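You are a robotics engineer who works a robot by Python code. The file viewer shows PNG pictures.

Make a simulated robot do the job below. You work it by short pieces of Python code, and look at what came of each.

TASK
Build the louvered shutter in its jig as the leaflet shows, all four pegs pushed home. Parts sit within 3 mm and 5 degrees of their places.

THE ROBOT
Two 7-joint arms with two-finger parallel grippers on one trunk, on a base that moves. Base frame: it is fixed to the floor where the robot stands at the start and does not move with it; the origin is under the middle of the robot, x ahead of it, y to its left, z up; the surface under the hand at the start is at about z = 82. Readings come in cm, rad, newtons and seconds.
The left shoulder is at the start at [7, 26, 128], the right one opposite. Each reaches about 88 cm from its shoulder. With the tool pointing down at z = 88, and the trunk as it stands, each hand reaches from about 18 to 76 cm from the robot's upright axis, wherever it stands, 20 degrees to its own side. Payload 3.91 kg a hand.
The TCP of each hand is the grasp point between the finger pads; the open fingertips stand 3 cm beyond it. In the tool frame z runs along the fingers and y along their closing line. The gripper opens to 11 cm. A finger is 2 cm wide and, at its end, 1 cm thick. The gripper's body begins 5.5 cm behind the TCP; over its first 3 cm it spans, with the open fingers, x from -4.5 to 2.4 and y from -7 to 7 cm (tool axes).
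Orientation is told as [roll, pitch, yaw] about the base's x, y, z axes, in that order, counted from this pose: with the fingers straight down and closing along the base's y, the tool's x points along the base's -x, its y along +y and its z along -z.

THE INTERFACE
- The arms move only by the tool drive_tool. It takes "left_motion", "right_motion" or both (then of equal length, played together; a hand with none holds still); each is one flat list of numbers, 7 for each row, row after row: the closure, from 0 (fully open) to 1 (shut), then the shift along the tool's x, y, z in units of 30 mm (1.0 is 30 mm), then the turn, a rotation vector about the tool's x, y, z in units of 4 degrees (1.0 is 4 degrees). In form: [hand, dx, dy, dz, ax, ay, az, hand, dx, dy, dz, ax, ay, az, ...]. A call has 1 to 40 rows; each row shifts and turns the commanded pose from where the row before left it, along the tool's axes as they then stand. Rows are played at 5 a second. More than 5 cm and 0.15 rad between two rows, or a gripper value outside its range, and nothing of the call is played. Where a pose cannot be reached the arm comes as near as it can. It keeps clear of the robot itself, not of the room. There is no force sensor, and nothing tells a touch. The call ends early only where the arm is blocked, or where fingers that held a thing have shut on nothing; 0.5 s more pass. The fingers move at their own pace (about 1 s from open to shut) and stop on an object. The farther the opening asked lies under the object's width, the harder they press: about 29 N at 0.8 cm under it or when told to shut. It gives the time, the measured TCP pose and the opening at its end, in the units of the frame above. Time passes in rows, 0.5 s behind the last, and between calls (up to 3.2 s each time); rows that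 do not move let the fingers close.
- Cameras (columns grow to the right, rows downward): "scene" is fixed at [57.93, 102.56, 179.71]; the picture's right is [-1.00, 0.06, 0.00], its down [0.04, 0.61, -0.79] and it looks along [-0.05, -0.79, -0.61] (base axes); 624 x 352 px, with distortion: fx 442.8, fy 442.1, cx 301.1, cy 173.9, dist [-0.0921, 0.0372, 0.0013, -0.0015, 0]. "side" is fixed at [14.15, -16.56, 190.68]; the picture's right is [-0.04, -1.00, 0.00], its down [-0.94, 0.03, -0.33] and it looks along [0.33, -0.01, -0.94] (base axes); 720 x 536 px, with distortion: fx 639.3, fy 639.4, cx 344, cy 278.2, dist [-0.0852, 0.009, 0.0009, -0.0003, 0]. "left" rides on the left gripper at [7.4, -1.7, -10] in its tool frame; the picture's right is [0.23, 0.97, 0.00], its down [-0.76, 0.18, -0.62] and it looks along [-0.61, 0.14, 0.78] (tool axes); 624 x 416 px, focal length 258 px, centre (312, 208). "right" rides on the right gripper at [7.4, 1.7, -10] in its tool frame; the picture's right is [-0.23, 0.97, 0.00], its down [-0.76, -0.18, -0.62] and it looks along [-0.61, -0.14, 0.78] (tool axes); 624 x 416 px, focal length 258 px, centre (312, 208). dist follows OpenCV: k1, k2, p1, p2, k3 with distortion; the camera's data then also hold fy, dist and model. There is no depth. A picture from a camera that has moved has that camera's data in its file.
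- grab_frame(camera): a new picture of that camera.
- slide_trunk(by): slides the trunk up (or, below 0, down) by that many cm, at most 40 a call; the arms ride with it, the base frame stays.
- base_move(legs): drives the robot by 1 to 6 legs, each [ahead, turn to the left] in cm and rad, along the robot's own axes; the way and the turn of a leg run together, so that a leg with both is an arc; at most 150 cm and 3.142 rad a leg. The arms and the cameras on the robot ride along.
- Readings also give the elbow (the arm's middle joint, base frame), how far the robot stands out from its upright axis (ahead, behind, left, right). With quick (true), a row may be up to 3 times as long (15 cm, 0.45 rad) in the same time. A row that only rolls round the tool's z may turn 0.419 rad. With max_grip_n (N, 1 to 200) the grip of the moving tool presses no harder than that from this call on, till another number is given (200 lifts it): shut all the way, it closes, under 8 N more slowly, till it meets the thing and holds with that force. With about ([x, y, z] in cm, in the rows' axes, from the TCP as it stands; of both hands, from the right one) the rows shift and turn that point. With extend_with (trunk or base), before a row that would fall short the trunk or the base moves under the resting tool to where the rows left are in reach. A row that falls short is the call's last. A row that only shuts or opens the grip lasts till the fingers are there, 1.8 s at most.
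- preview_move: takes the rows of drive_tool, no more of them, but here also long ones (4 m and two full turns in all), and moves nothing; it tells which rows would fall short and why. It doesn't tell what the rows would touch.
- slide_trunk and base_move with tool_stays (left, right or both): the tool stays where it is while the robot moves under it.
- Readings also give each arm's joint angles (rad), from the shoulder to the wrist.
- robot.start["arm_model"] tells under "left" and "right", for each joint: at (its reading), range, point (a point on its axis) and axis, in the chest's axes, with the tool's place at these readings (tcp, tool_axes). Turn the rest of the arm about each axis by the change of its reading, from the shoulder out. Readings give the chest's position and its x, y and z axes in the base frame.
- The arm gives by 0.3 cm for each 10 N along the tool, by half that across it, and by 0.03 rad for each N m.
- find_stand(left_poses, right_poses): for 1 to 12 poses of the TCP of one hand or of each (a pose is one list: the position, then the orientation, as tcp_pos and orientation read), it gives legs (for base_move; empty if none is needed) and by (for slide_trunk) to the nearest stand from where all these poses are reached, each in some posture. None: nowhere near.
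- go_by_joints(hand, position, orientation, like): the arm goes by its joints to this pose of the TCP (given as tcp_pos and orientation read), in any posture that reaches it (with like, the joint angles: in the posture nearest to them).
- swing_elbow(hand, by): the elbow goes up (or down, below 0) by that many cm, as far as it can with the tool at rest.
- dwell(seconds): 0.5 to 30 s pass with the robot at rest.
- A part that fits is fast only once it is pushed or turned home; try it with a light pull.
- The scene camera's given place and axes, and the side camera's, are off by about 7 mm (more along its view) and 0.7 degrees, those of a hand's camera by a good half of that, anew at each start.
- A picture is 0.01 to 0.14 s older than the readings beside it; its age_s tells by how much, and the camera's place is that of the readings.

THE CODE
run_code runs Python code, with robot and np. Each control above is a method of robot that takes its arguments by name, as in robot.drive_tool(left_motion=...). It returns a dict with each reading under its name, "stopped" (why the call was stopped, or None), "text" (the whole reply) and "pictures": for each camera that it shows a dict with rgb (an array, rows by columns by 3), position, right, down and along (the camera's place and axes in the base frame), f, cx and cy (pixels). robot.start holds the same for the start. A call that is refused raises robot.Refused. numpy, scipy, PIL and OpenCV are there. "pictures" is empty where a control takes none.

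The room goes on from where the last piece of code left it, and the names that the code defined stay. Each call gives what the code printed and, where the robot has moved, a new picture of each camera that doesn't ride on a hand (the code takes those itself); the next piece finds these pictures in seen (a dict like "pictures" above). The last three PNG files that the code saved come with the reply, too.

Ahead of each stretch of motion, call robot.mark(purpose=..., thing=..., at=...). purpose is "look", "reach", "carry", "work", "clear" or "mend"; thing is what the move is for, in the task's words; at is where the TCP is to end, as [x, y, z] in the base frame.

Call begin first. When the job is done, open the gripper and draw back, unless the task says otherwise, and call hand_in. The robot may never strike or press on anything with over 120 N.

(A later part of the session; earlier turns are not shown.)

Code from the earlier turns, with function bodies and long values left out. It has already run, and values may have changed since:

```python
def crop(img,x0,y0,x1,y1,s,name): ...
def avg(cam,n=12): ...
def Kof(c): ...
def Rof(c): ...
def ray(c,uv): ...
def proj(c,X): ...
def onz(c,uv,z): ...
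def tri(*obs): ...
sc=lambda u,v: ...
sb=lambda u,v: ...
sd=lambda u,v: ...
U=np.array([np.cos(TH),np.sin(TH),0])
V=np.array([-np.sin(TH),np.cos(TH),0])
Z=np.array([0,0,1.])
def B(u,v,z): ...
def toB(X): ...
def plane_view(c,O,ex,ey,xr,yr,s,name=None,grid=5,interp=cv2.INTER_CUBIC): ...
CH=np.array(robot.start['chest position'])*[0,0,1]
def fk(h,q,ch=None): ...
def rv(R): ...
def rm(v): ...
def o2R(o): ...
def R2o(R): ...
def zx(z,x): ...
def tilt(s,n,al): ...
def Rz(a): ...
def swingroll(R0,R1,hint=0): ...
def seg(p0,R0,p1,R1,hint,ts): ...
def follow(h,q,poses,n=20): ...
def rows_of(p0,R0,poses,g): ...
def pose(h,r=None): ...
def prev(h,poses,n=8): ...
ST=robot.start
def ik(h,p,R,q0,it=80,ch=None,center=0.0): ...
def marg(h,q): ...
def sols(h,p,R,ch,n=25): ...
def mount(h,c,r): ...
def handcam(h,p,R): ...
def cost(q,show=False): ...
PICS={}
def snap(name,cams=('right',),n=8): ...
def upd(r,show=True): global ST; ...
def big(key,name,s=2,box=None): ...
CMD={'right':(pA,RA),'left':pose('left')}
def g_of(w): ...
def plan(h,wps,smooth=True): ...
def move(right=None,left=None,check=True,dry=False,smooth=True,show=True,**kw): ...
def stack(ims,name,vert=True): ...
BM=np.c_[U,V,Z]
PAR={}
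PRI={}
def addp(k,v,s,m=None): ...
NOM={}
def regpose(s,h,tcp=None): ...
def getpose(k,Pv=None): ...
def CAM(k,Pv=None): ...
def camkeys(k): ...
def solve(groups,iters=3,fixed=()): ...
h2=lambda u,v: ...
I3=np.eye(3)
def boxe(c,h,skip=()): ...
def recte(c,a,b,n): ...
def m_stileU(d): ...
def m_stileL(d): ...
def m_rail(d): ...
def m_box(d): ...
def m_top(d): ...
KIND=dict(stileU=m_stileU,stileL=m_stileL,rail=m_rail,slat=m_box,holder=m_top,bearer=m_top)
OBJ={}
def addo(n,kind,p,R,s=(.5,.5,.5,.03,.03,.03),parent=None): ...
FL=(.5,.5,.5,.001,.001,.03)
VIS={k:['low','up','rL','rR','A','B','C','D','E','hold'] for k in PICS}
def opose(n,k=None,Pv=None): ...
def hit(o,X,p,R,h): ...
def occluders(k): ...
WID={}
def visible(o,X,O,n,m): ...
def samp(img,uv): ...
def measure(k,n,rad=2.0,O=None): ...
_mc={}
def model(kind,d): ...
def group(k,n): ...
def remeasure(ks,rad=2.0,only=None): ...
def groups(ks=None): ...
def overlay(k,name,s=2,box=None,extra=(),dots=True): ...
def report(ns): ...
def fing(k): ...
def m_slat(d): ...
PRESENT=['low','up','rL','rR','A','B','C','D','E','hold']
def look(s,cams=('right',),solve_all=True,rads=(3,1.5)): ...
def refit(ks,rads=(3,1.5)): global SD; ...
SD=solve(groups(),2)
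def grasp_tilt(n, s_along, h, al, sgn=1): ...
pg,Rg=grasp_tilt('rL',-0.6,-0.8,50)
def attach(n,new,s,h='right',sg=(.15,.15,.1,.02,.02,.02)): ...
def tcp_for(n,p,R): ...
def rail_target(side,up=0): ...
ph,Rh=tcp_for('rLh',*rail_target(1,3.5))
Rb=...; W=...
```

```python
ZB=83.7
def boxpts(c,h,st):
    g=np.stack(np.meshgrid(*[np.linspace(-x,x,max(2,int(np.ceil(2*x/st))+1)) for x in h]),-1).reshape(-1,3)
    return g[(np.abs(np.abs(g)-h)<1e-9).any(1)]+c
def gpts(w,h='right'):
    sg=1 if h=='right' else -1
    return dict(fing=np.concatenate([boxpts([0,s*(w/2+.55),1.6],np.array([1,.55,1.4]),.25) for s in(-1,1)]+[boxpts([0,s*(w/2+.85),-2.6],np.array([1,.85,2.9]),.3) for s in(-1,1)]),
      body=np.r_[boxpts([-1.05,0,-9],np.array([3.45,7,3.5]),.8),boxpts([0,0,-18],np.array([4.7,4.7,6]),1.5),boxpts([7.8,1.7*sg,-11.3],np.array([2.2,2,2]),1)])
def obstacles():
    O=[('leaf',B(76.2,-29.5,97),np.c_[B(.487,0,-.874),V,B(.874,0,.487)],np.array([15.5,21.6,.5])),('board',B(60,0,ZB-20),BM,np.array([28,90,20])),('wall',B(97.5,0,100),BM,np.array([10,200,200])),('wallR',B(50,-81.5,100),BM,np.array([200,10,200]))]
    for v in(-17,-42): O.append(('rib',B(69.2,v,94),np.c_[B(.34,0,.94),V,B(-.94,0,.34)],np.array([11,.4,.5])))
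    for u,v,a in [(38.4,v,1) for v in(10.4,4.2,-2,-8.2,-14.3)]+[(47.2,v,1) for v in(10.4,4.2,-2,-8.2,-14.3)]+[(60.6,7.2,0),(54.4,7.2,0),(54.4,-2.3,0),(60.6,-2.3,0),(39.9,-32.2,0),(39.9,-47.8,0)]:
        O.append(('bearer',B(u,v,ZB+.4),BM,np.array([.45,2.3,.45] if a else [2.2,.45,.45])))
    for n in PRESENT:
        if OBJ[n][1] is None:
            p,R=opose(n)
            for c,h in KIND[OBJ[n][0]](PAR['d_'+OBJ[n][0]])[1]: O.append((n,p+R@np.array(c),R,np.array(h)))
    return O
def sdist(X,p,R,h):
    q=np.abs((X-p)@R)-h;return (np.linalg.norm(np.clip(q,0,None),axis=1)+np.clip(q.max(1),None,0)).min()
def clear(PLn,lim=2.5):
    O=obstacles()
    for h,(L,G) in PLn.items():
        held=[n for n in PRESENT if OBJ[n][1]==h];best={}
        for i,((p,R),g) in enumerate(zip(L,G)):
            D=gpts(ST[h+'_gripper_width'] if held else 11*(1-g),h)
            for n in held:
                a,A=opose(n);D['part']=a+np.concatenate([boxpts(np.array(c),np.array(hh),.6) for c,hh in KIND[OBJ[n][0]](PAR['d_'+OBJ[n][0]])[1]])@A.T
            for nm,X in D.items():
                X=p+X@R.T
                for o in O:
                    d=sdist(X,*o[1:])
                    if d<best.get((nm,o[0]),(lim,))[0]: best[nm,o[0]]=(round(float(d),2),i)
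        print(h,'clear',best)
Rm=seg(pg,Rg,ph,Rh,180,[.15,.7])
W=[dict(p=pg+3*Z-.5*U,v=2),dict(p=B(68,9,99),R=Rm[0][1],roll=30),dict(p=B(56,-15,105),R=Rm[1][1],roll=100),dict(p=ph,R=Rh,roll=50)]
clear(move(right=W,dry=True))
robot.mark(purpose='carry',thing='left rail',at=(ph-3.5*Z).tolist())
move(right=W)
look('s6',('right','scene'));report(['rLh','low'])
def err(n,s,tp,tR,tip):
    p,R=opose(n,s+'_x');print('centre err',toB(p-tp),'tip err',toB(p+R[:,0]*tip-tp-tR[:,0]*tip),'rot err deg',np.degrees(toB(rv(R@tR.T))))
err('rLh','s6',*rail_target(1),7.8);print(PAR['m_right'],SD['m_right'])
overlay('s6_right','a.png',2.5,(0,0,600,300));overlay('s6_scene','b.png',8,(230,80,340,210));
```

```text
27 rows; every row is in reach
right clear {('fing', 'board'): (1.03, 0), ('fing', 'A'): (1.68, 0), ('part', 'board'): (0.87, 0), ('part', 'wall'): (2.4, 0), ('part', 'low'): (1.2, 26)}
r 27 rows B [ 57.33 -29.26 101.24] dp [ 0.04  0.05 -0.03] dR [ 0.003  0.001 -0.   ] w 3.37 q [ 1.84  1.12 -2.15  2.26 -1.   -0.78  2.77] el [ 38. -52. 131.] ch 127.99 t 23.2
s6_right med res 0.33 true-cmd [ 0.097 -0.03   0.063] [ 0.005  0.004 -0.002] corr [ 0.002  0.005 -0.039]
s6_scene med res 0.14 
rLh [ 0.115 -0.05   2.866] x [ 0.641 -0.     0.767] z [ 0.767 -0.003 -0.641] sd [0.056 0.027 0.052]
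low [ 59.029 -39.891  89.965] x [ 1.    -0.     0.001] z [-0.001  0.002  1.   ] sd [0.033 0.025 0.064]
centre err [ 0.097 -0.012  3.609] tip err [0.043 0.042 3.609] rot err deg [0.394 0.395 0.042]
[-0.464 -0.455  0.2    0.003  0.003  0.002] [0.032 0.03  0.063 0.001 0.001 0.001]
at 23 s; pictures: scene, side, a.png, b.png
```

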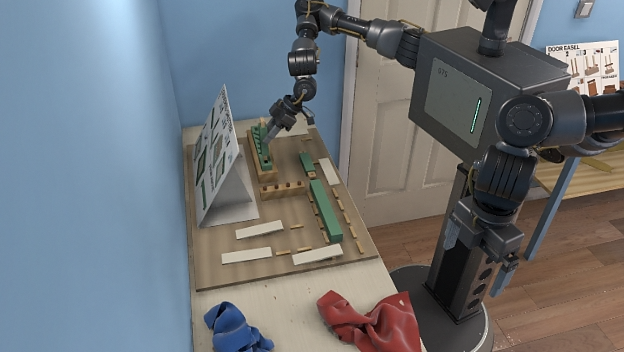

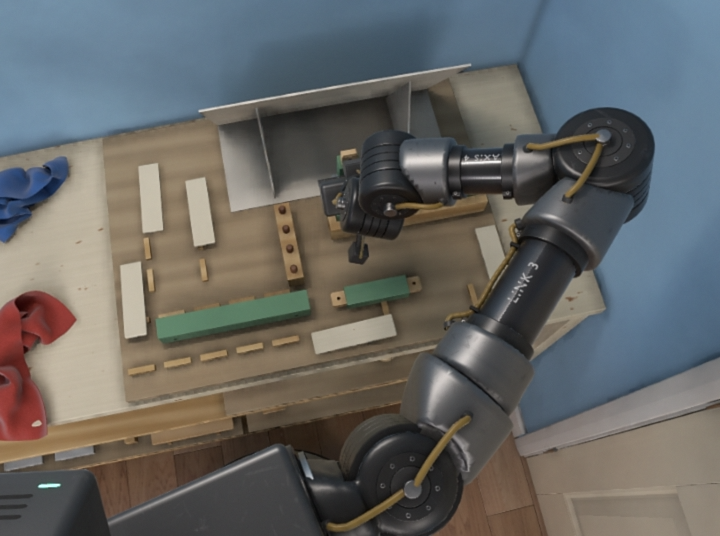

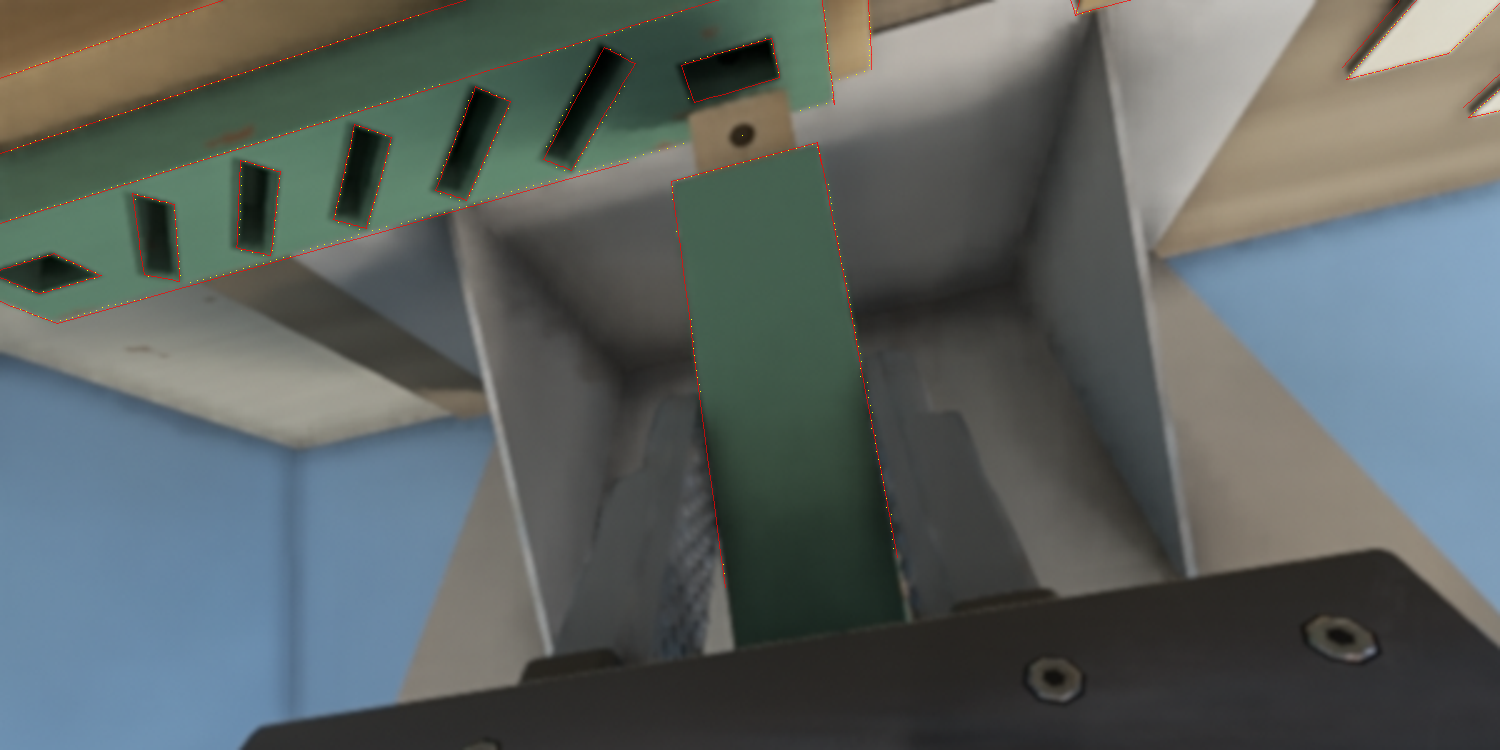

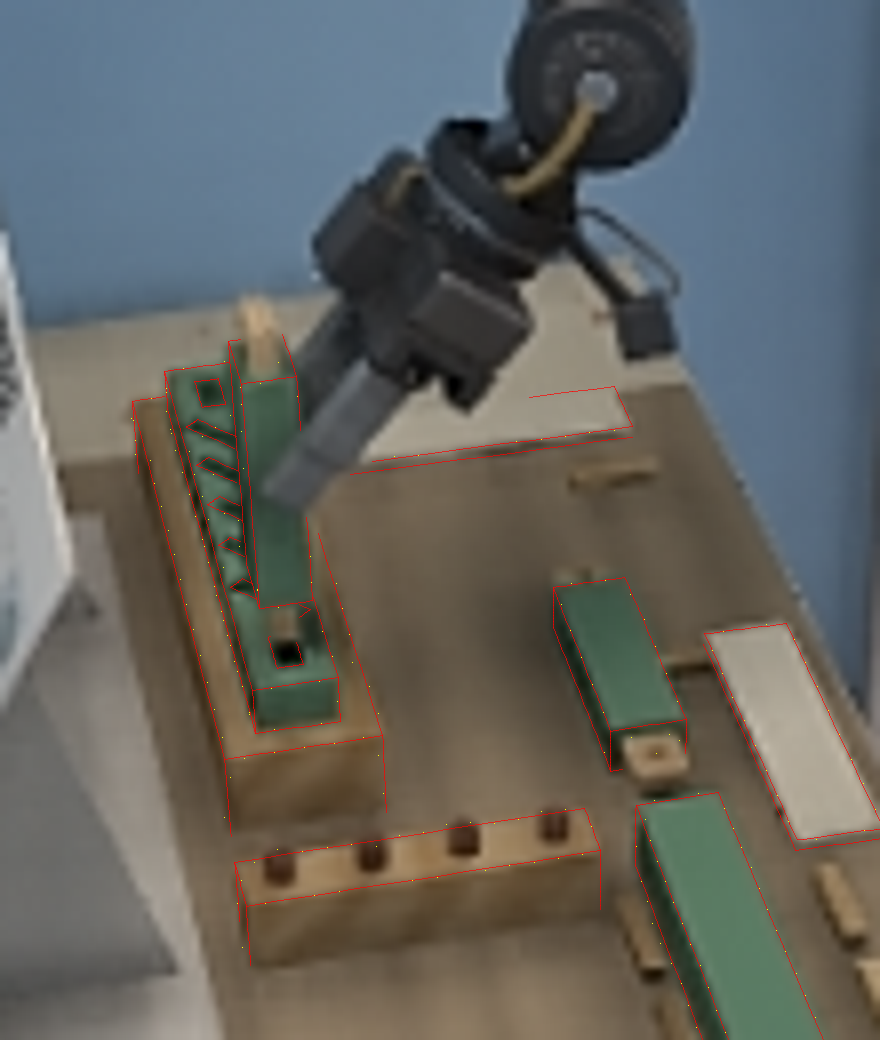

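```python
import inspect
GAM={'right':1.,'left':1.,'side':1.,'scene':1.}
def measure(k,n,rad=2.0,O=None):
    c=CAM(k);kind=OBJ[n][0];E,_,Hs=KIND[kind](PAR['d_'+kind]);p,R=opose(n,k);o=c['position'];gm=GAM[PICS[k]['cam']]
    if PICS[k].get('gm')!=gm: PICS[k]['fl']=(PICS[k]['rgb'].astype(np.float32)/255)**gm;PICS[k]['gm']=gm
    img=PICS[k]['fl'];Hh,Ww=img.shape[:2]
    O=O or occluders(k);S=[];mg=1.5*np.linalg.norm(p-o)/c['f']
    for i,(a,b,n1,n2) in enumerate(E):
        A_,B_=p+R@a,p+R@b
        if min((A_-o)@c['along'],(B_-o)@c['along'])<2: continue
        f1,f2=(R@n1)@(o-A_)>0,(R@n2)@(o-A_)>0
        if not(f1 or f2): continue
        ab=proj(c,[A_,B_]);Ln=np.linalg.norm(ab[1]-ab[0])
        if Ln<5 or Ln>3000: continue
        t=np.linspace(2.4/Ln,1-2.4/Ln,int((Ln-2)/3)) if Ln>8 else np.array([.5]);X=A_+t[:,None]*(B_-A_);uv=proj(c,X)
        ok=visible(o,X,O,n,mg)&(uv[:,0]>4)&(uv[:,0]<Ww-4)&(uv[:,1]>4)&(uv[:,1]<Hh-4)
        S.append((i,t[ok],uv[ok],(ab[1]-ab[0])/Ln,ab,f1 and f2 and n1@n2<.5))
    M=[]
    for i,t,uv,tg,ab,inner in S:
        if not len(t): continue
        nr=np.array([-tg[1],tg[0]]);near=np.full(len(t),99.)
        for j,t2,_,tg2,ab2,_ in S:
            if j!=i and abs(tg@tg2)>.97 and len(t2):
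                s=np.clip((uv-ab2[0])@tg2,0,np.linalg.norm(ab2[1]-ab2[0]));near=np.minimum(near,np.linalg.norm(uv-ab2[0]-s[:,None]*tg2,axis=1))
        ss=np.arange(-rad-.5,rad+.51,.25)
        pr=samp(img,uv[:,None,None]+ss[None,:,None,None]*nr+np.array([-1.,0,1])[None,None,:,None]*tg).mean(2)
        g=np.linalg.norm(np.gradient(pr,.25,axis=1),axis=2);g*=(255/gm*np.clip(pr.mean((1,2)),1e-3,1)**(1/gm-1))[:,None]
        for m in range(len(t)):
            j=np.argmax(g[m]*np.exp(-(ss/(1.5*rad))**2/2))
            while 0<j<len(ss)-1 and max(g[m,j-1],g[m,j+1])>g[m,j]: j+=1 if g[m,j+1]>g[m,j-1] else -1
            if j<2 or j>len(ss)-3 or g[m,j]<7: continue
            y0,y1,y2=g[m,j-1:j+2];s=ss[j]+.25*.5*(y0-y2)/(y0-2*y1+y2-1e-9)
            M.append((i,t[m],*(uv[m]+s*nr),*nr,min(1,g[m,j]/14)*(1 if near[m]>4.5 else (.25 if near[m]>3.5 or near[m]<.8 else .03))))
    HM=[]
    for i,(hc,hn) in enumerate(Hs):
        X=p+R@hc;dv=o-X;dist=np.linalg.norm(dv)
        if (R@hn)@dv/dist<.2 or (X-o)@c['along']<3: continue
        e1=R@np.roll(hn,1);e2=R@np.roll(hn,2)
        if not visible(o,np.array([X+.35*e for e in(e1,-e1,e2,-e2)]),O,n,mg/2).all(): continue
        uv=proj(c,X)[0]
        if not(7<uv[0]<Ww-7 and 7<uv[1]<Hh-7): continue
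        gx,gy=np.meshgrid(*[np.linspace(-.6,.6,31)]*2);mk=gx**2+gy**2<.37;dl=proj(c,X+gx[mk][:,None]*e1+gy[mk][:,None]*e2)-uv;u0=uv.copy()
        for _ in range(5):
            l=samp(img,uv+dl).mean(1);bg=np.percentile(l,70);w=np.clip((bg-l)/(bg-l.min()+1e-9)-.3,0,.35);uv=uv+(w@dl)/(w.sum()+1e-9)
        if 255*(bg**(1/gm)-l.min()**(1/gm))>8 and np.linalg.norm(uv-u0)<rad+1.5: HM.append((i,*uv))
    return np.array(M).reshape(-1,7),np.array(HM).reshape(-1,3)
for gm in(1.,1.6,3.,2.2):
    for c in GAM:GAM[c]=gm
    for _ in range(2): remeasure(list(PICS),1.5);SD=solve(groups(),2)
    print(gm,{c:round(float(np.mean(np.clip(np.abs(np.concatenate([g[1](PAR) for g in groups([k for k in PICS if k.endswith(c)])])),0,1))),3) for c in GAM})
    print(PAR['d_stileL'],PAR['d_rail'],PAR['d_slat'],PAR['m_right']);err('rLh','s6',*rail_target(1),7.8)
report(['low','rLh','rR','E']);big('s6_right','a.png',4.2,(0,0,360,140))
```

```text
1.0 {'right': 0.28, 'left': 0.149, 'side': 0.165, 'scene': 0.216}
[ 3.663 25.958  2.335 10.54   1.112  2.28   3.303  0.698  3.896  0.794  6.782 28.782  4.199  1.245] [10.993  3.373  2.244  2.3    2.4    1.189  6.695] [14.209  3.866  0.6  ] [-0.468 -0.459  0.19   0.003  0.003  0.002]
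centre err [ 0.077 -0.013  3.613] tip err [0.039 0.04  3.614] rot err deg [0.39  0.273 0.001]
1.6 {'right': 0.258, 'left': 0.122, 'side': 0.164, 'scene': 0.213}
[ 3.662 25.967  2.331 10.524  1.18   2.363  3.303  0.696  3.963  0.847  6.766 28.764  4.2    1.236] [11.002  3.359  2.294  2.3    2.4    1.224  6.693] [14.173  3.832  0.6  ] [-0.47  -0.452  0.19   0.003  0.003  0.002]
centre err [0.1   0.016 3.599] tip err [0.06  0.064 3.599] rot err deg [ 0.352  0.295 -0.016]
3.0 {'right': 0.235, 'left': 0.103, 'side': 0.194, 'scene': 0.229}
[ 3.641 26.024  2.299 10.524  1.257  2.463  3.309  0.697  4.057  0.982  6.728 28.751  4.2    1.25 ] [11.019  3.329  2.405  2.3    2.4    1.282  6.689] [14.104  3.769  0.6  ] [-0.461 -0.433  0.22   0.002  0.003  0.002]
centre err [0.144 0.057 3.586] tip err [0.137 0.092 3.586] rot err deg [ 0.255  0.05  -0.051]
2.2 {'right': 0.232, 'left': 0.11, 'side': 0.178, 'scene': 0.218}
[ 3.634 26.009  2.293 10.525  1.218  2.428  3.311  0.699  4.021  0.96   6.736 28.764  4.2    1.25 ] [11.005  3.344  2.347  2.3    2.4    1.252  6.691] [14.141  3.802  0.6  ] [-0.459 -0.441  0.212  0.002  0.003  0.002]
centre err [0.144 0.051 3.575] tip err [0.13  0.092 3.575] rot err deg [ 0.298  0.104 -0.033]
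low [ 59.028 -39.894  89.972] x [1.    0.001 0.   ] z [-0. -0.  1.] sd [0.033 0.025 0.064]
rLh [ 0.09  -0.023  2.845] x [ 0.639 -0.002  0.769] z [ 0.769 -0.003 -0.639] sd [0.057 0.027 0.052]
rR [ 43.948 -31.168  84.746] x [-0.     1.    -0.001] z [-0.     0.001  1.   ] sd [0.029 0.034 0.065]
E [ 45.236 -53.433  83.876] x [ 1.    -0.004 -0.   ] z [ 0. -0.  1.] sd [0.041 0.037 0.077]
at 23 s; pictures: a.png
```

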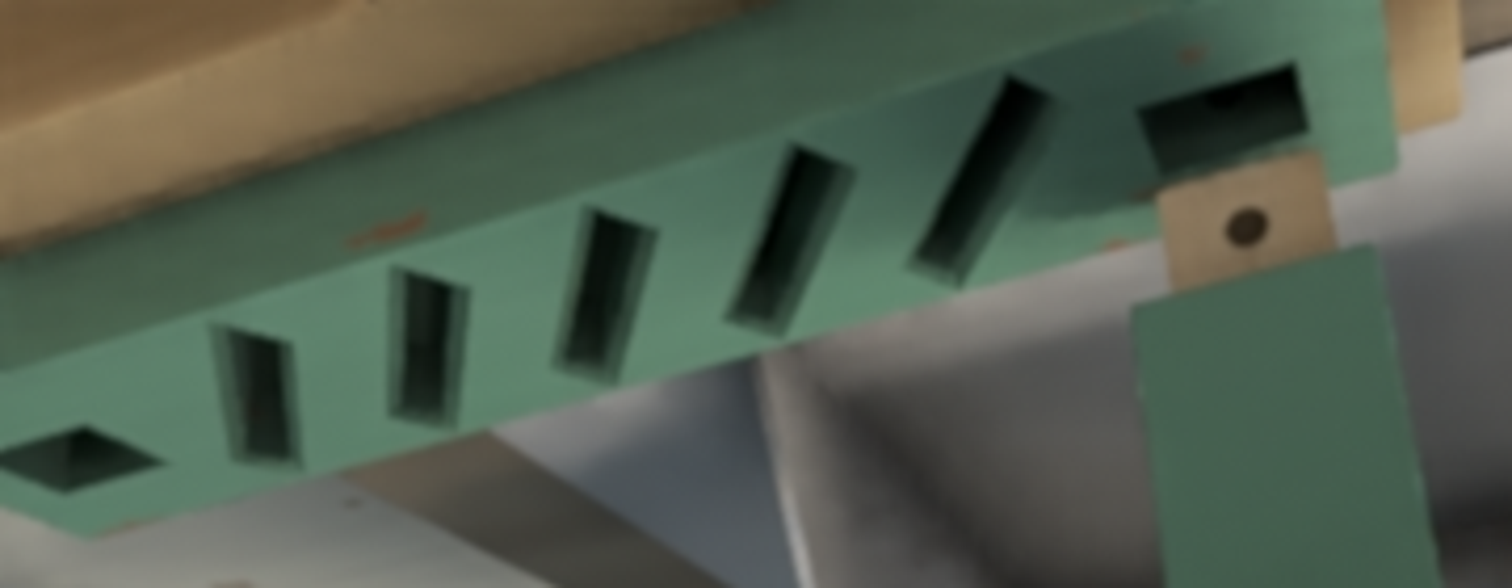

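```python
_measure0=measure
def measure(k,n,rad=2.0,O=None):
    M,HM=_measure0(k,n,rad,O)
    if OBJ[n][0]=='stileL': M=M[M[:,0]<28]
    return M,HM
PAR['d_stileL'][6:10]=[3.303,np.radians(40),4.2,1.05];PRI['d_stileL'][0][6:10]=PAR['d_stileL'][6:10]
GAM.update(side=1.6,scene=1.6)
for _ in range(3): remeasure(list(PICS),1.5);SD=solve(groups(),2)
print({k:round(float(np.median(np.abs(np.concatenate([g[1](PAR) for g in groups([k])])))),2) for k in PICS})
print(PAR['d_stileL'],PAR['d_rail'],PAR['d_slat'],PAR['d_stileU'],PAR['m_right']);err('rLh','s6',*rail_target(1),7.8)
report(['low','rLh','rL','rR','E','A','up']);refit(['s6_right'],(1.5,))
overlay('s6_right','a.png',4.2,(0,0,360,160));
```

```text
{'s0_left': 0.07, 's0_right': 0.09, 's0_scene': 0.12, 's0_side': 0.1, 's1_left': 0.08, 's1_right': 0.11, 's2_right': 0.13, 's3_right': 0.04, 's4_right': 0.09, 's5_right': 0.26, 's6_right': 0.16, 's6_scene': 0.12}
[ 3.63  26.032  2.295 10.535  1.216  2.426  3.303  0.698  4.2    1.05   6.734 28.781  4.2    1.247] [11.006  3.346  2.343  2.3    2.4    1.247  6.693] [14.155  3.809  0.6  ] [ 3.549 25.995  3.361] [-0.455 -0.442  0.198  0.002  0.003  0.001]
centre err [0.146 0.056 3.568] tip err [0.133 0.095 3.568] rot err deg [ 0.288  0.094 -0.066]
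low [ 59.027 -39.91   89.97 ] x [1.    0.002 0.   ] z [-0.    -0.001  1.   ] sd [0.033 0.026 0.064]
rLh [ 0.092 -0.025  2.836] x [ 0.639 -0.002  0.769] z [ 0.769 -0.003 -0.639] sd [0.057 0.028 0.052]
rL [77.458 11.912 84.753] x [ 0.999 -0.032  0.   ] z [-0. -0.  1.] sd [0.058 0.038 0.061]
rR [ 43.947 -31.173  84.75 ] x [-0.     1.    -0.001] z [-0.     0.001  1.   ] sd [0.029 0.034 0.066]
E [ 45.24  -53.448  83.876] x [ 1.    -0.004 -0.   ] z [ 0. -0.  1.] sd [0.041 0.037 0.078]
A [70.832  5.815 83.857] x [ 0.999 -0.033  0.001] z [-0.001 -0.     1.   ] sd [0.051 0.033 0.06 ]
up [44.384 -6.304 86.931] x [ 1.    -0.002  0.   ] z [-0.     0.001  1.   ] sd [0.042 0.033 0.064]
s6_right med res 0.16 true-cmd [ 0.119 -0.003  0.023] [ 0.005  0.002 -0.002] corr [0.011 0.032 0.005]
at 23 s; pictures: a.png
```

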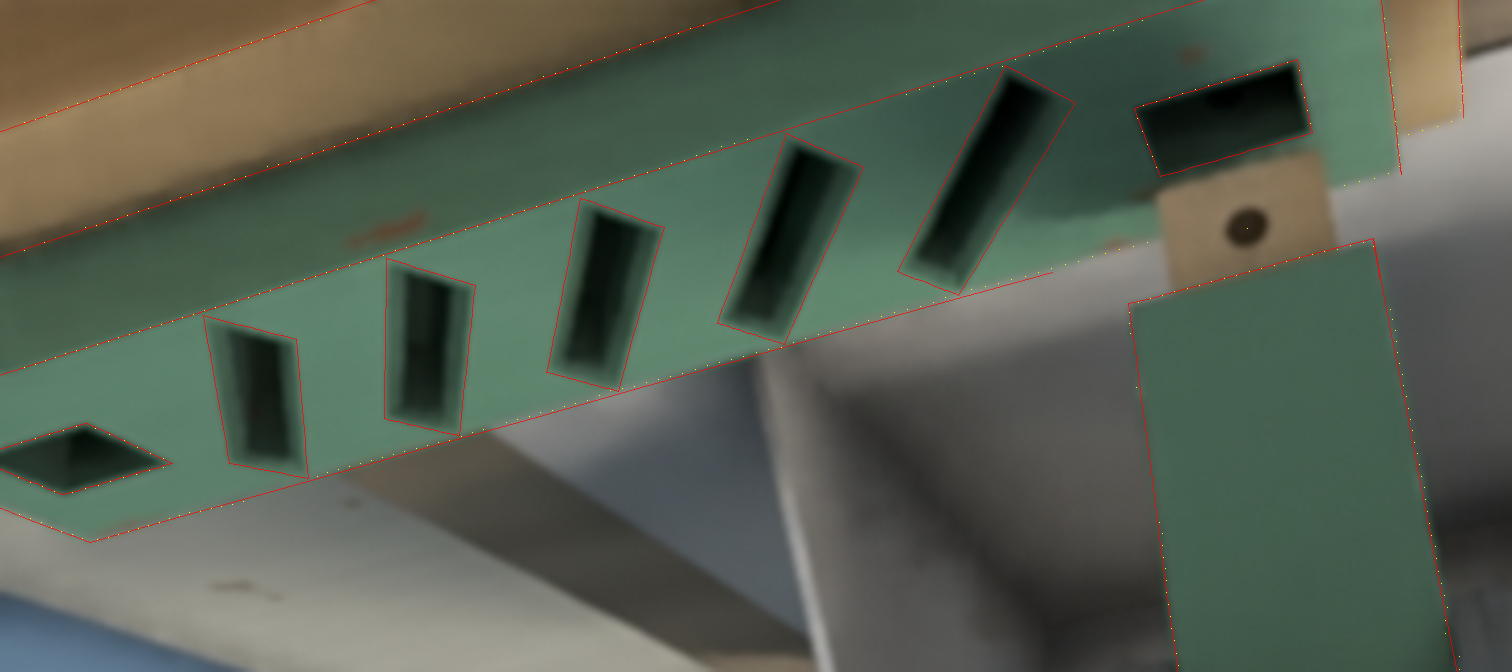

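```python
def servo(n,s,tp,tR,h='right'):
    p,R=opose(n,s+'_x');dR=tR@R.T;cp,cR=CMD[h];return tp+dR@(cp-p),dR@cR
pH,RH=servo('rLh','s6',*rail_target(1));pH=pH+.03*U
move(right=[dict(p=pH+2.8*Z,R=RH),dict(p=pH+1.3*Z,v=.4)])
look('s7',rads=(3,1.5));err('rLh','s7',*rail_target(1),7.8)
overlay('s7_right','a.png',3.2,(0,0,460,260));
```

```text
r 6 rows B [ 57.21 -29.35  98.98] dp [ 0.04  0.   -0.02] dR [ 0.005  0.002 -0.003] w 3.32 q [ 1.76  1.13 -2.12  2.24 -0.94 -0.82  2.71] el [ 38. -52. 130.] ch 127.42 t 24.8
s7_right med res 0.18 true-cmd [ 0.088 -0.055 -0.048] [ 0.007  0.003 -0.002] corr [0.009 0.02  0.052]
centre err [ 0.001 -0.032  1.222] tip err [-0.004 -0.011  1.222] rot err deg [ 0.151  0.042 -0.036]
at 25 s; pictures: scene, side, a.png
```

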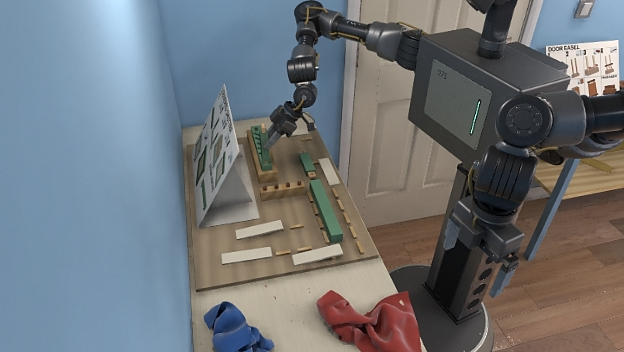

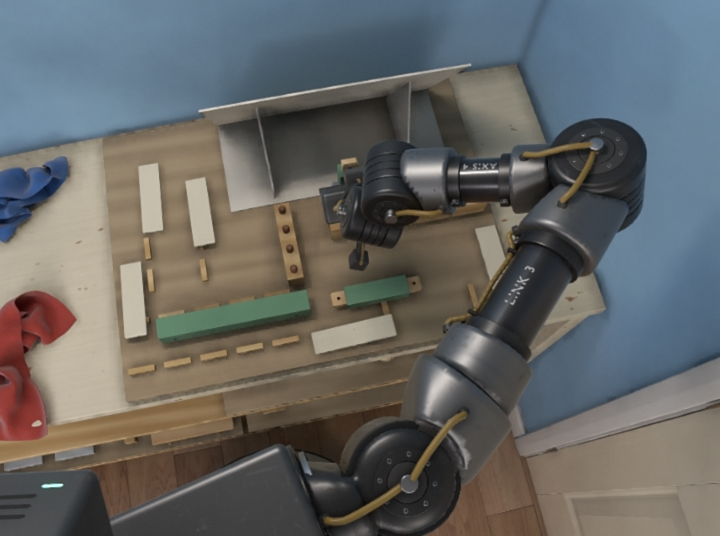

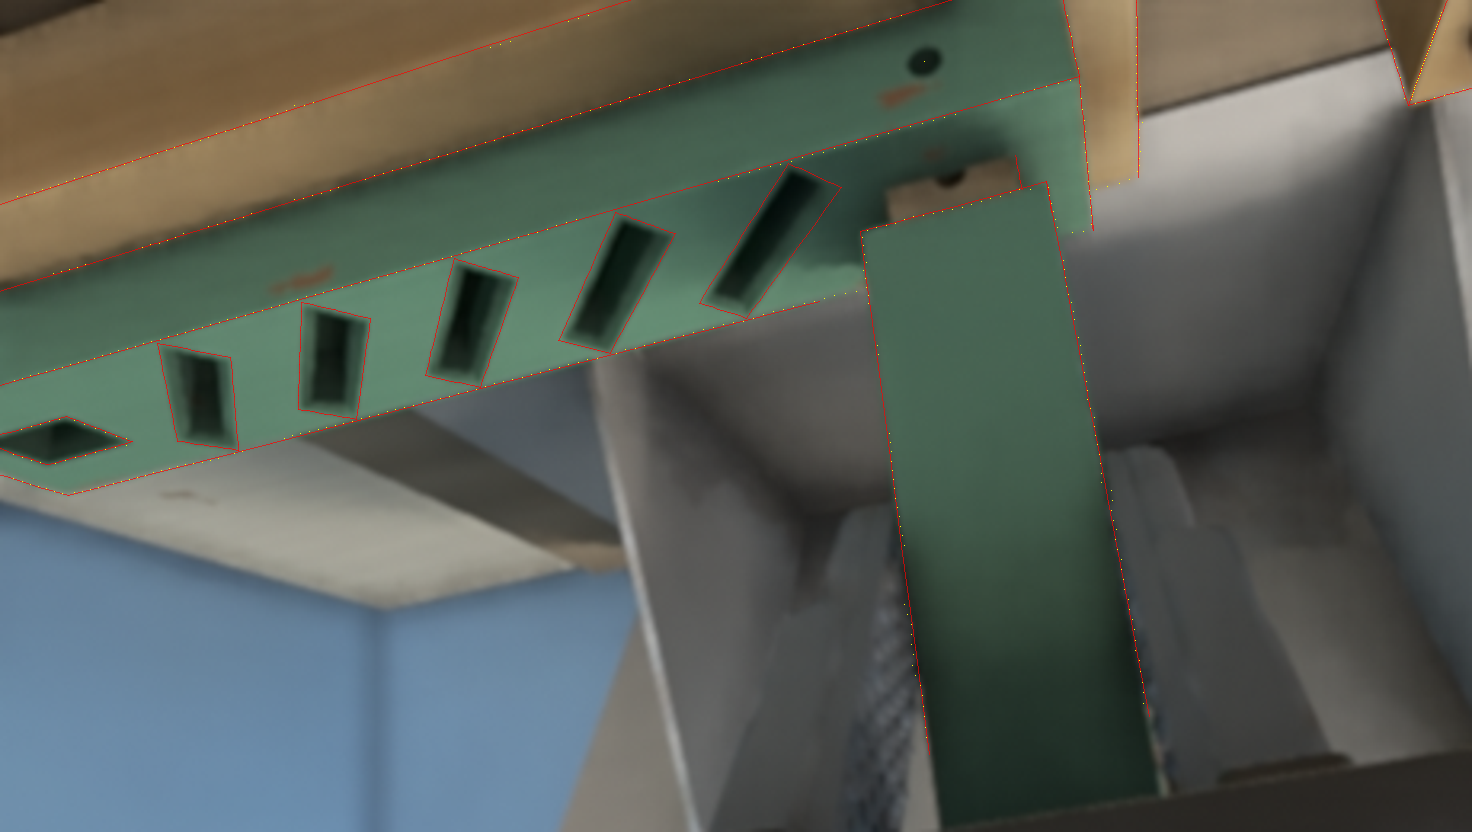

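```python
def give(R,f):
    z=R[:,2];return .015*f+.015*z*(z@f)
def rehold(n,new,sg=(.2,.05,.2,.02,.02,.02)):
    p,R=opose(n);addo(new,OBJ[n][0],p,R,sg,OBJ[n][1]);PRESENT.remove(n);PRESENT.append(new)
robot.mark(purpose='work',thing='left rail',at=pH.tolist())
move(right=[dict(p=pH+.07*Z,v=.45),dict(p=pH+.07*Z+give(RH,-22*Z),v=.25)])
rehold('rLh','rLh2');look('s8');err('rLh2','s8',*rail_target(1),7.8);print(PAR['o_rLh2'])
overlay('s8_right','a.png',3.2,(0,0,460,260));
```

```text
r 7 rows B [ 57.08 -29.41  97.68] dp [-0.25 -0.06  0.43] dR [ 0.002 -0.003  0.   ] w 3.36 q [ 1.71  1.13 -2.12  2.22 -0.88 -0.85  2.66] el [ 38. -52. 129.] ch 127.54 t 26.3
s8_right med res 0.16 true-cmd [-0.15  -0.003  0.516] [ 0.003 -0.003 -0.001] corr [-0.036 -0.006 -0.008]
centre err [-0.067  0.017  0.066] tip err [-0.011  0.033  0.066] rot err deg [ 0.114 -0.408  0.014]
[-0.    -0.004  0.     0.001  0.001 -0.003]
at 26 s; pictures: scene, side, a.png
```

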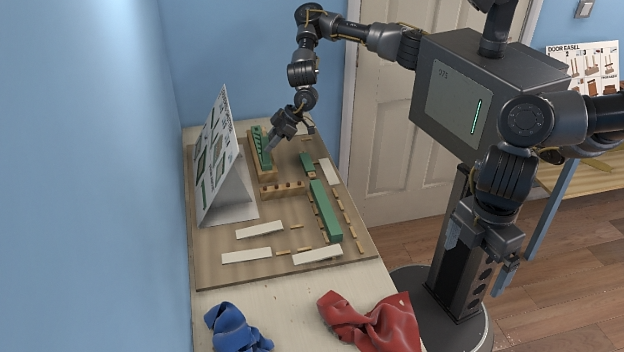

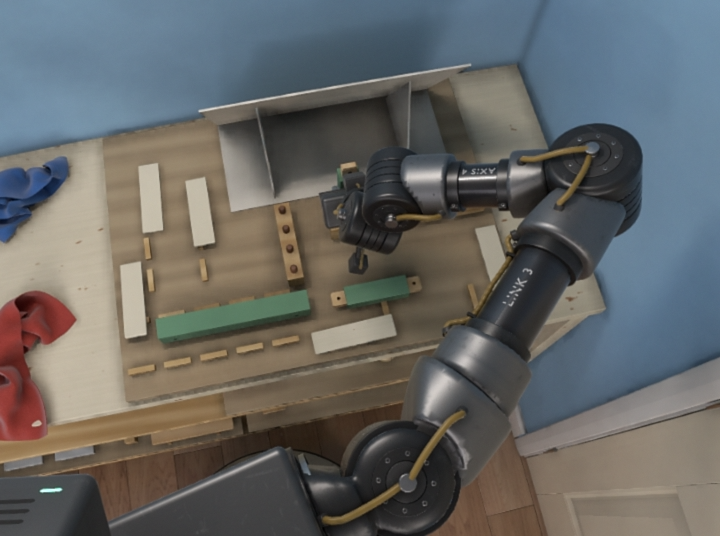

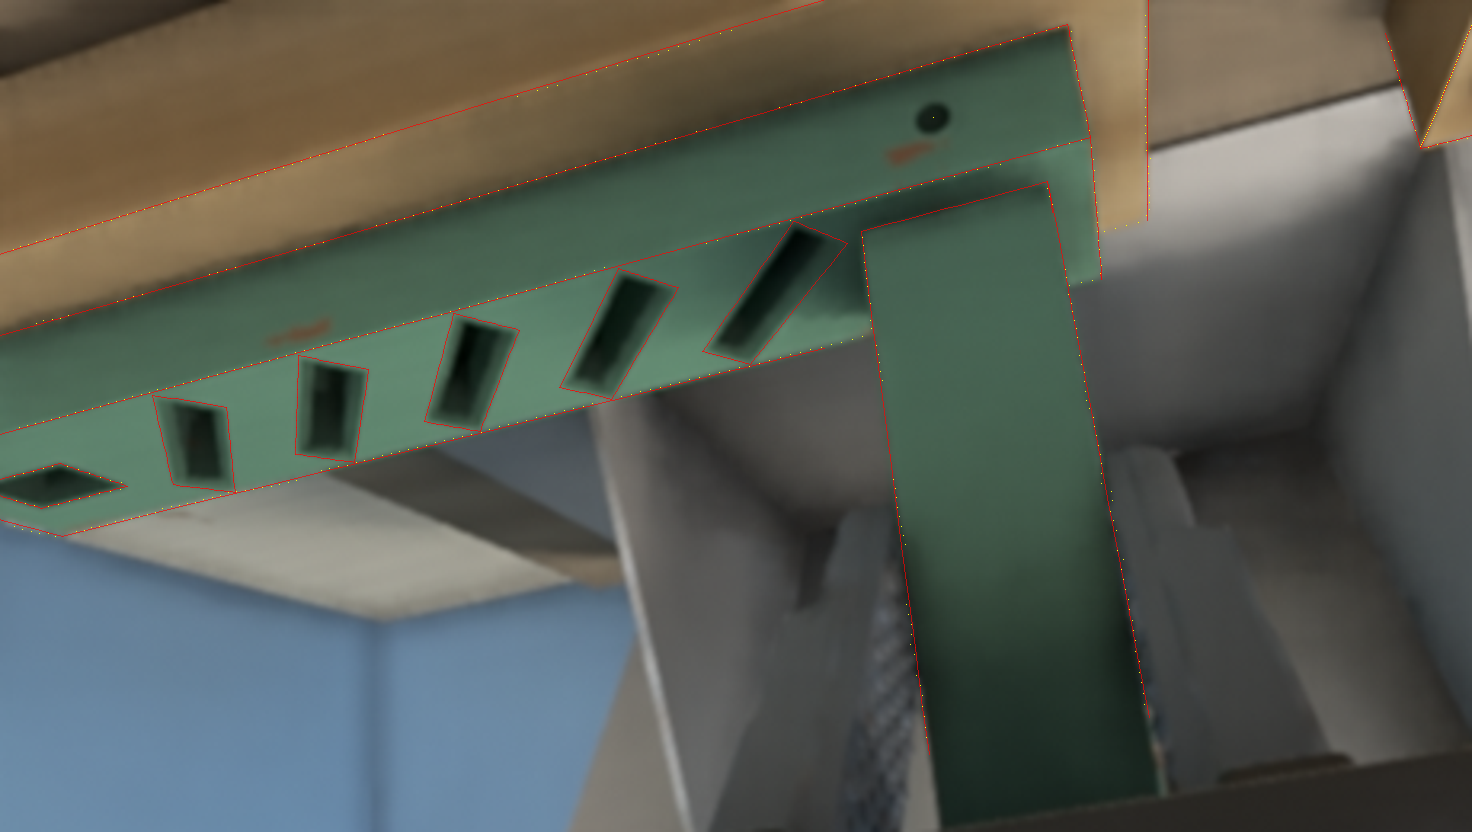

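```python
def detach(n,new,s,sg=(.15,.15,.1,.02,.02,.02)):
    p,R=opose(n,s+'_x');addo(new,OBJ[n][0],p,R,sg);PRESENT.remove(n);PRESENT.append(new)
detach('rLh2','rLs','s8')
def longprev(h,W,every=4):
    L,G=plan(h,W);idx=list(range(len(L)-1,-1,-int(np.ceil(len(L)/40))))[::-1]
    print(len(L),'rows',robot.preview_move(**{h+'_motion':rows_of(*CMD[h],[L[i] for i in idx],0)})['text'])
    q=np.array(ST[h+'_joint angles']);Rb=Rz(ST['robot x, y, heading'][2]);ch=np.array([0,0,ST['chest position'][2]])
    for i,(p,R) in enumerate(L):
        q,e=ik(h,Rb.T@p,Rb.T@R,q,center=.3,ch=ch)
        if every and (i%every==0 or i==len(L)-1):print(i,toB(p).round(0),q.round(2),round(e,3),toB(Rb@fk(h,q,ch)[2][3]).round(0))
for al in(40,30):
    pg,Rg=grasp_tilt('rR',0.6,-0.8,al,-1)
    W=[dict(p=pH-5*RH[:,2],R=RH),dict(p=pg+6*Z,R=Rg,roll=-60),dict(p=pg),dict(p=pg+8*Z),dict(p=B(57,-50.4,101),R=tilt(-Z,-U,al),roll=60),dict(p=B(57,-50.4,96))]
    longprev('right',W)
pg,Rg=grasp_tilt('rR',0,-0.8,40,1)
print(sorted(round(q[6],2) for q in sols('right',Rb.T@pg,Rb.T@Rg,CH,40)))
```

```text
40 rows every row is in reach
0 [ 56. -29.  98.] [ 1.72  1.13 -2.11  2.25 -0.94 -0.86  2.71] 0.0 [ 38. -52. 129.]
4 [ 52. -30. 100.] [ 1.93  0.9  -2.33  2.4  -1.27 -0.77  2.99] 0.0 [ 42. -46. 134.]
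8 [ 50. -30.  98.] [ 1.91  0.63 -2.45  2.37 -1.36 -0.58  2.83] 0.0 [ 47. -38. 136.]
12 [ 47. -30.  95.] [ 1.84  0.48 -2.49  2.29 -1.38 -0.35  2.46] 0.0 [ 49. -32. 134.]
16 [ 44. -31.  93.] [ 1.75  0.37 -2.52  2.17 -1.39 -0.12  1.99] 0.0 [ 50. -28. 131.]
20 [ 44. -31.  93.] [ 1.73  0.36 -2.51  2.15 -1.4  -0.09  1.93] 0.0 [ 50. -28. 131.]
24 [ 47. -35.  96.] [ 1.86  0.58 -2.54  2.29 -1.42 -0.37  2.25] 0.0 [ 48. -36. 134.]
28 [ 50. -40.  98.] [ 1.92  0.98 -2.44  2.31 -1.43 -0.71  2.33] 0.0 [ 41. -49. 133.]
32 [ 53. -45.  99.] [ 1.84  1.51 -2.13  2.21 -1.01 -0.81  1.87] 0.0 [ 26. -60. 127.]
36 [ 57. -50. 101.] [ 1.82  1.75 -2.13  2.03 -0.47 -0.5   1.71] 0.0 [ 17. -62. 125.]
39 [ 57. -50.  96.] [ 1.57  1.67 -2.17  1.94 -0.12 -0.45  1.69] 0.0 [ 19. -61. 126.]
39 rows every row is in reach
0 [ 56. -29.  98.] [ 1.72  1.13 -2.11  2.25 -0.94 -0.86  2.71] 0.0 [ 38. -52. 129.]
4 [ 52. -30. 100.] [ 1.92  0.95 -2.3   2.4  -1.25 -0.75  2.9 ] 0.0 [ 41. -48. 134.]
8 [ 49. -30.  98.] [ 1.91  0.75 -2.39  2.37 -1.33 -0.56  2.64] 0.0 [ 45. -42. 135.]
12 [ 46. -31.  95.] [ 1.85  0.63 -2.43  2.3  -1.35 -0.36  2.23] 0.0 [ 47. -37. 134.]
16 [ 44. -31.  92.] [ 1.73  0.54 -2.44  2.18 -1.35 -0.2   1.81] 0.0 [ 49. -34. 130.]
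20 [ 44. -32.  95.] [ 1.84  0.57 -2.45  2.27 -1.37 -0.18  1.87] 0.0 [ 48. -35. 134.]
24 [ 48. -37.  97.] [ 1.9   0.82 -2.46  2.34 -1.41 -0.55  2.19] 0.0 [ 44. -44. 134.]
28 [ 51. -41.  98.] [ 1.87  1.27 -2.26  2.32 -1.3  -0.85  2.08] 0.0 [ 33. -56. 130.]
32 [ 54. -46. 100.] [ 1.73  1.68 -2.13  2.19 -0.47 -0.8   1.51] 0.0 [ 19. -61. 126.]
36 [ 57. -50. 100.] [ 1.55  1.74 -2.18  2.    0.12 -0.47  1.55] 0.0 [ 17. -62. 126.]
38 [ 57. -50.  96.] [ 1.33  1.64 -2.17  1.93  0.34 -0.46  1.54] 0.0 [ 20. -61. 126.]
[np.float64(-2.81), np.float64(-2.72), np.float64(-2.71), np.float64(-2.66), np.float64(-2.58), np.float64(-2.54), np.float64(-2.51), np.float64(-2.51), np.float64(-2.47), np.float64(-2.46), np.float64(-2.01), np.float64(-2.0), np.float64(-1.95)]
at 26 s; pictures: scene, side
```

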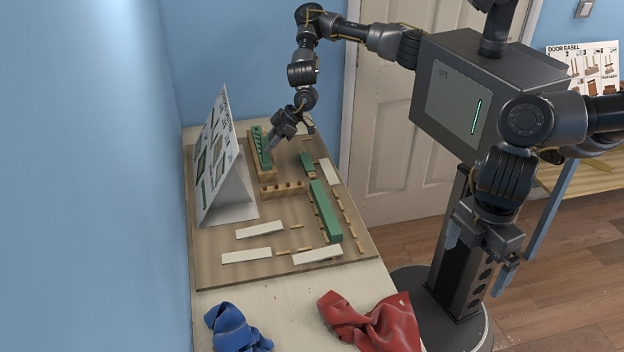

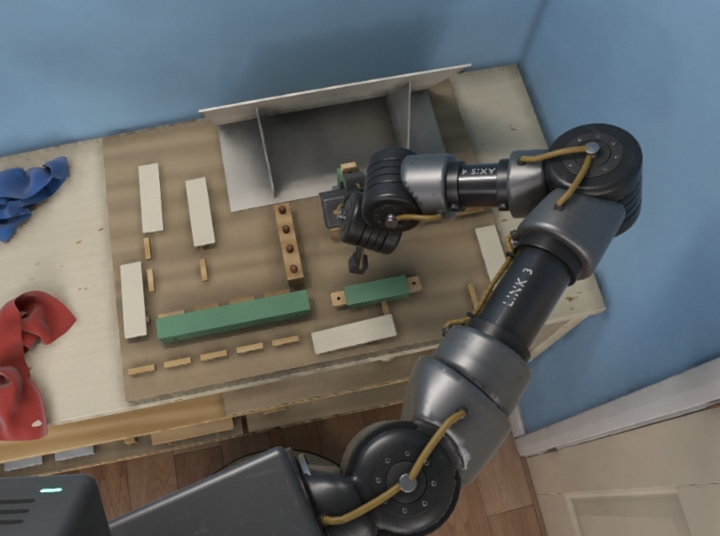

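```python
pg,Rg=grasp_tilt('rR',-0.5,-0.75,40,-1)
robot.mark(purpose='clear',thing='left rail',at=(pH-5*RH[:,2]).tolist())
move(right=[dict(p=pH),dict(g=g_of(4.8))],check=False)
W=[dict(p=pH-5.5*RH[:,2],R=RH,v=2),dict(p=pg+5*Z,R=Rg,roll=-60)]
clear(move(right=W+[dict(p=pg)],dry=True))
```

```text
r 2 rows B [ 57.1  -29.39  97.71] dp [-0.07 -0.04  0.01] dR [ 0.003  0.003 -0.002] w 4.82 q [ 1.71  1.12 -2.12  2.22 -0.9  -0.84  2.67] el [ 38. -52. 129.] ch 127.61 t 27.2
21 rows; every row is in reach
right clear {('fing', 'rLs'): (0.7, 0), ('fing', 'rR'): (0.73, 20), ('fing', 'board'): (0.28, 20), ('fing', 'bearer'): (0.27, 20), ('fing', 'D'): (0.99, 20)}
at 27 s; pictures: scene, side
```

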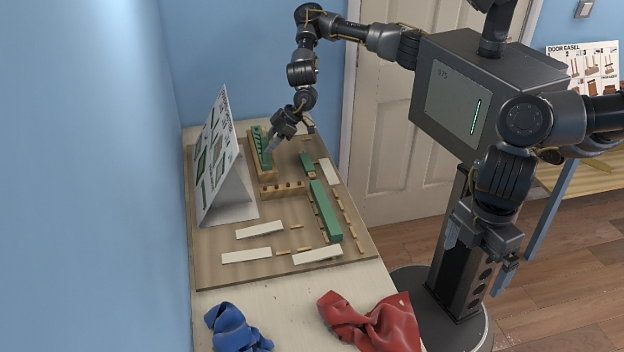

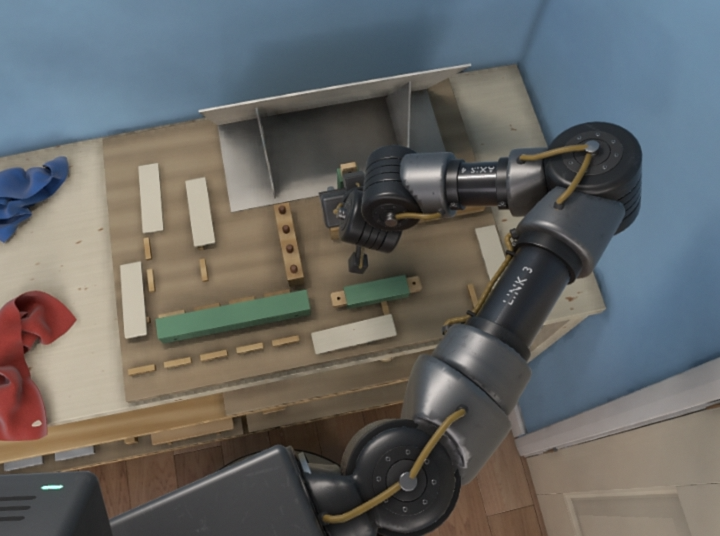

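```python
look('s9');report(['rLs']);print(toB(rail_target(1)[0]))
robot.mark(purpose='reach',thing='right rail',at=pg.tolist())
W=[dict(p=pH-5.5*RH[:,2],R=RH,v=2),dict(p=pg+5*Z,R=Rg,roll=-60),dict(p=pg+3*Z)]
move(right=W)
look('s10',('right','scene'));report(['rR','rLs','D','low']);print(PAR['m_right'],SD['m_right'],PAR['d_rail'])
overlay('s10_right','a.png',2.5,(0,0,600,300),fing('s10_right'));
```

```text
s9_right med res 0.15 true-cmd [0.03  0.001 0.08 ] [ 0.004  0.004 -0.001] corr [-0.027  0.05   0.046]
rLs [ 58.92  -29.357  95.528] x [ 0.009  0.001 -1.   ] z [-1.    -0.    -0.009] sd [0.15  0.029 0.05 ]
[ 59.008 -29.382  95.445]
r 20 rows B [ 43.89 -29.5   89.89] dp [-0.06  0.01 -0.03] dR [0.003 0.002 0.003] w 4.82 q [ 1.66  0.32 -2.52  2.08 -1.36 -0.11  1.93] el [ 50. -26. 128.] ch 127.61 t 31.6
s10_right med res 0.23 true-cmd [-0.078  0.034 -0.078] [0.002 0.001 0.002] corr [-0.002  0.025  0.081]
s10_scene med res 0.12 
rR [ 43.978 -31.137  84.673] x [ 0.001  1.    -0.001] z [-0.     0.001  1.   ] sd [0.023 0.026 0.044]
rLs [ 58.95  -29.346  95.55 ] x [-0.001  0.002 -1.   ] z [-1.    -0.001  0.001] sd [0.045 0.021 0.036]
D [ 37.479 -25.759  84.162] x [-0.018  0.998 -0.056] z [-0.029  0.056  0.998] sd [0.025 0.028 0.05 ]
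low [ 59.034 -39.895  89.88 ] x [ 1.    -0.    -0.001] z [ 0.001 -0.001  1.   ] sd [0.027 0.022 0.041]
[-0.457 -0.399  0.329  0.002  0.002  0.003] [0.023 0.022 0.041 0.001 0.001 0.001] [11.001  3.351  2.337  2.3    2.4    1.251  6.689]
at 32 s; pictures: scene, side, a.png
```

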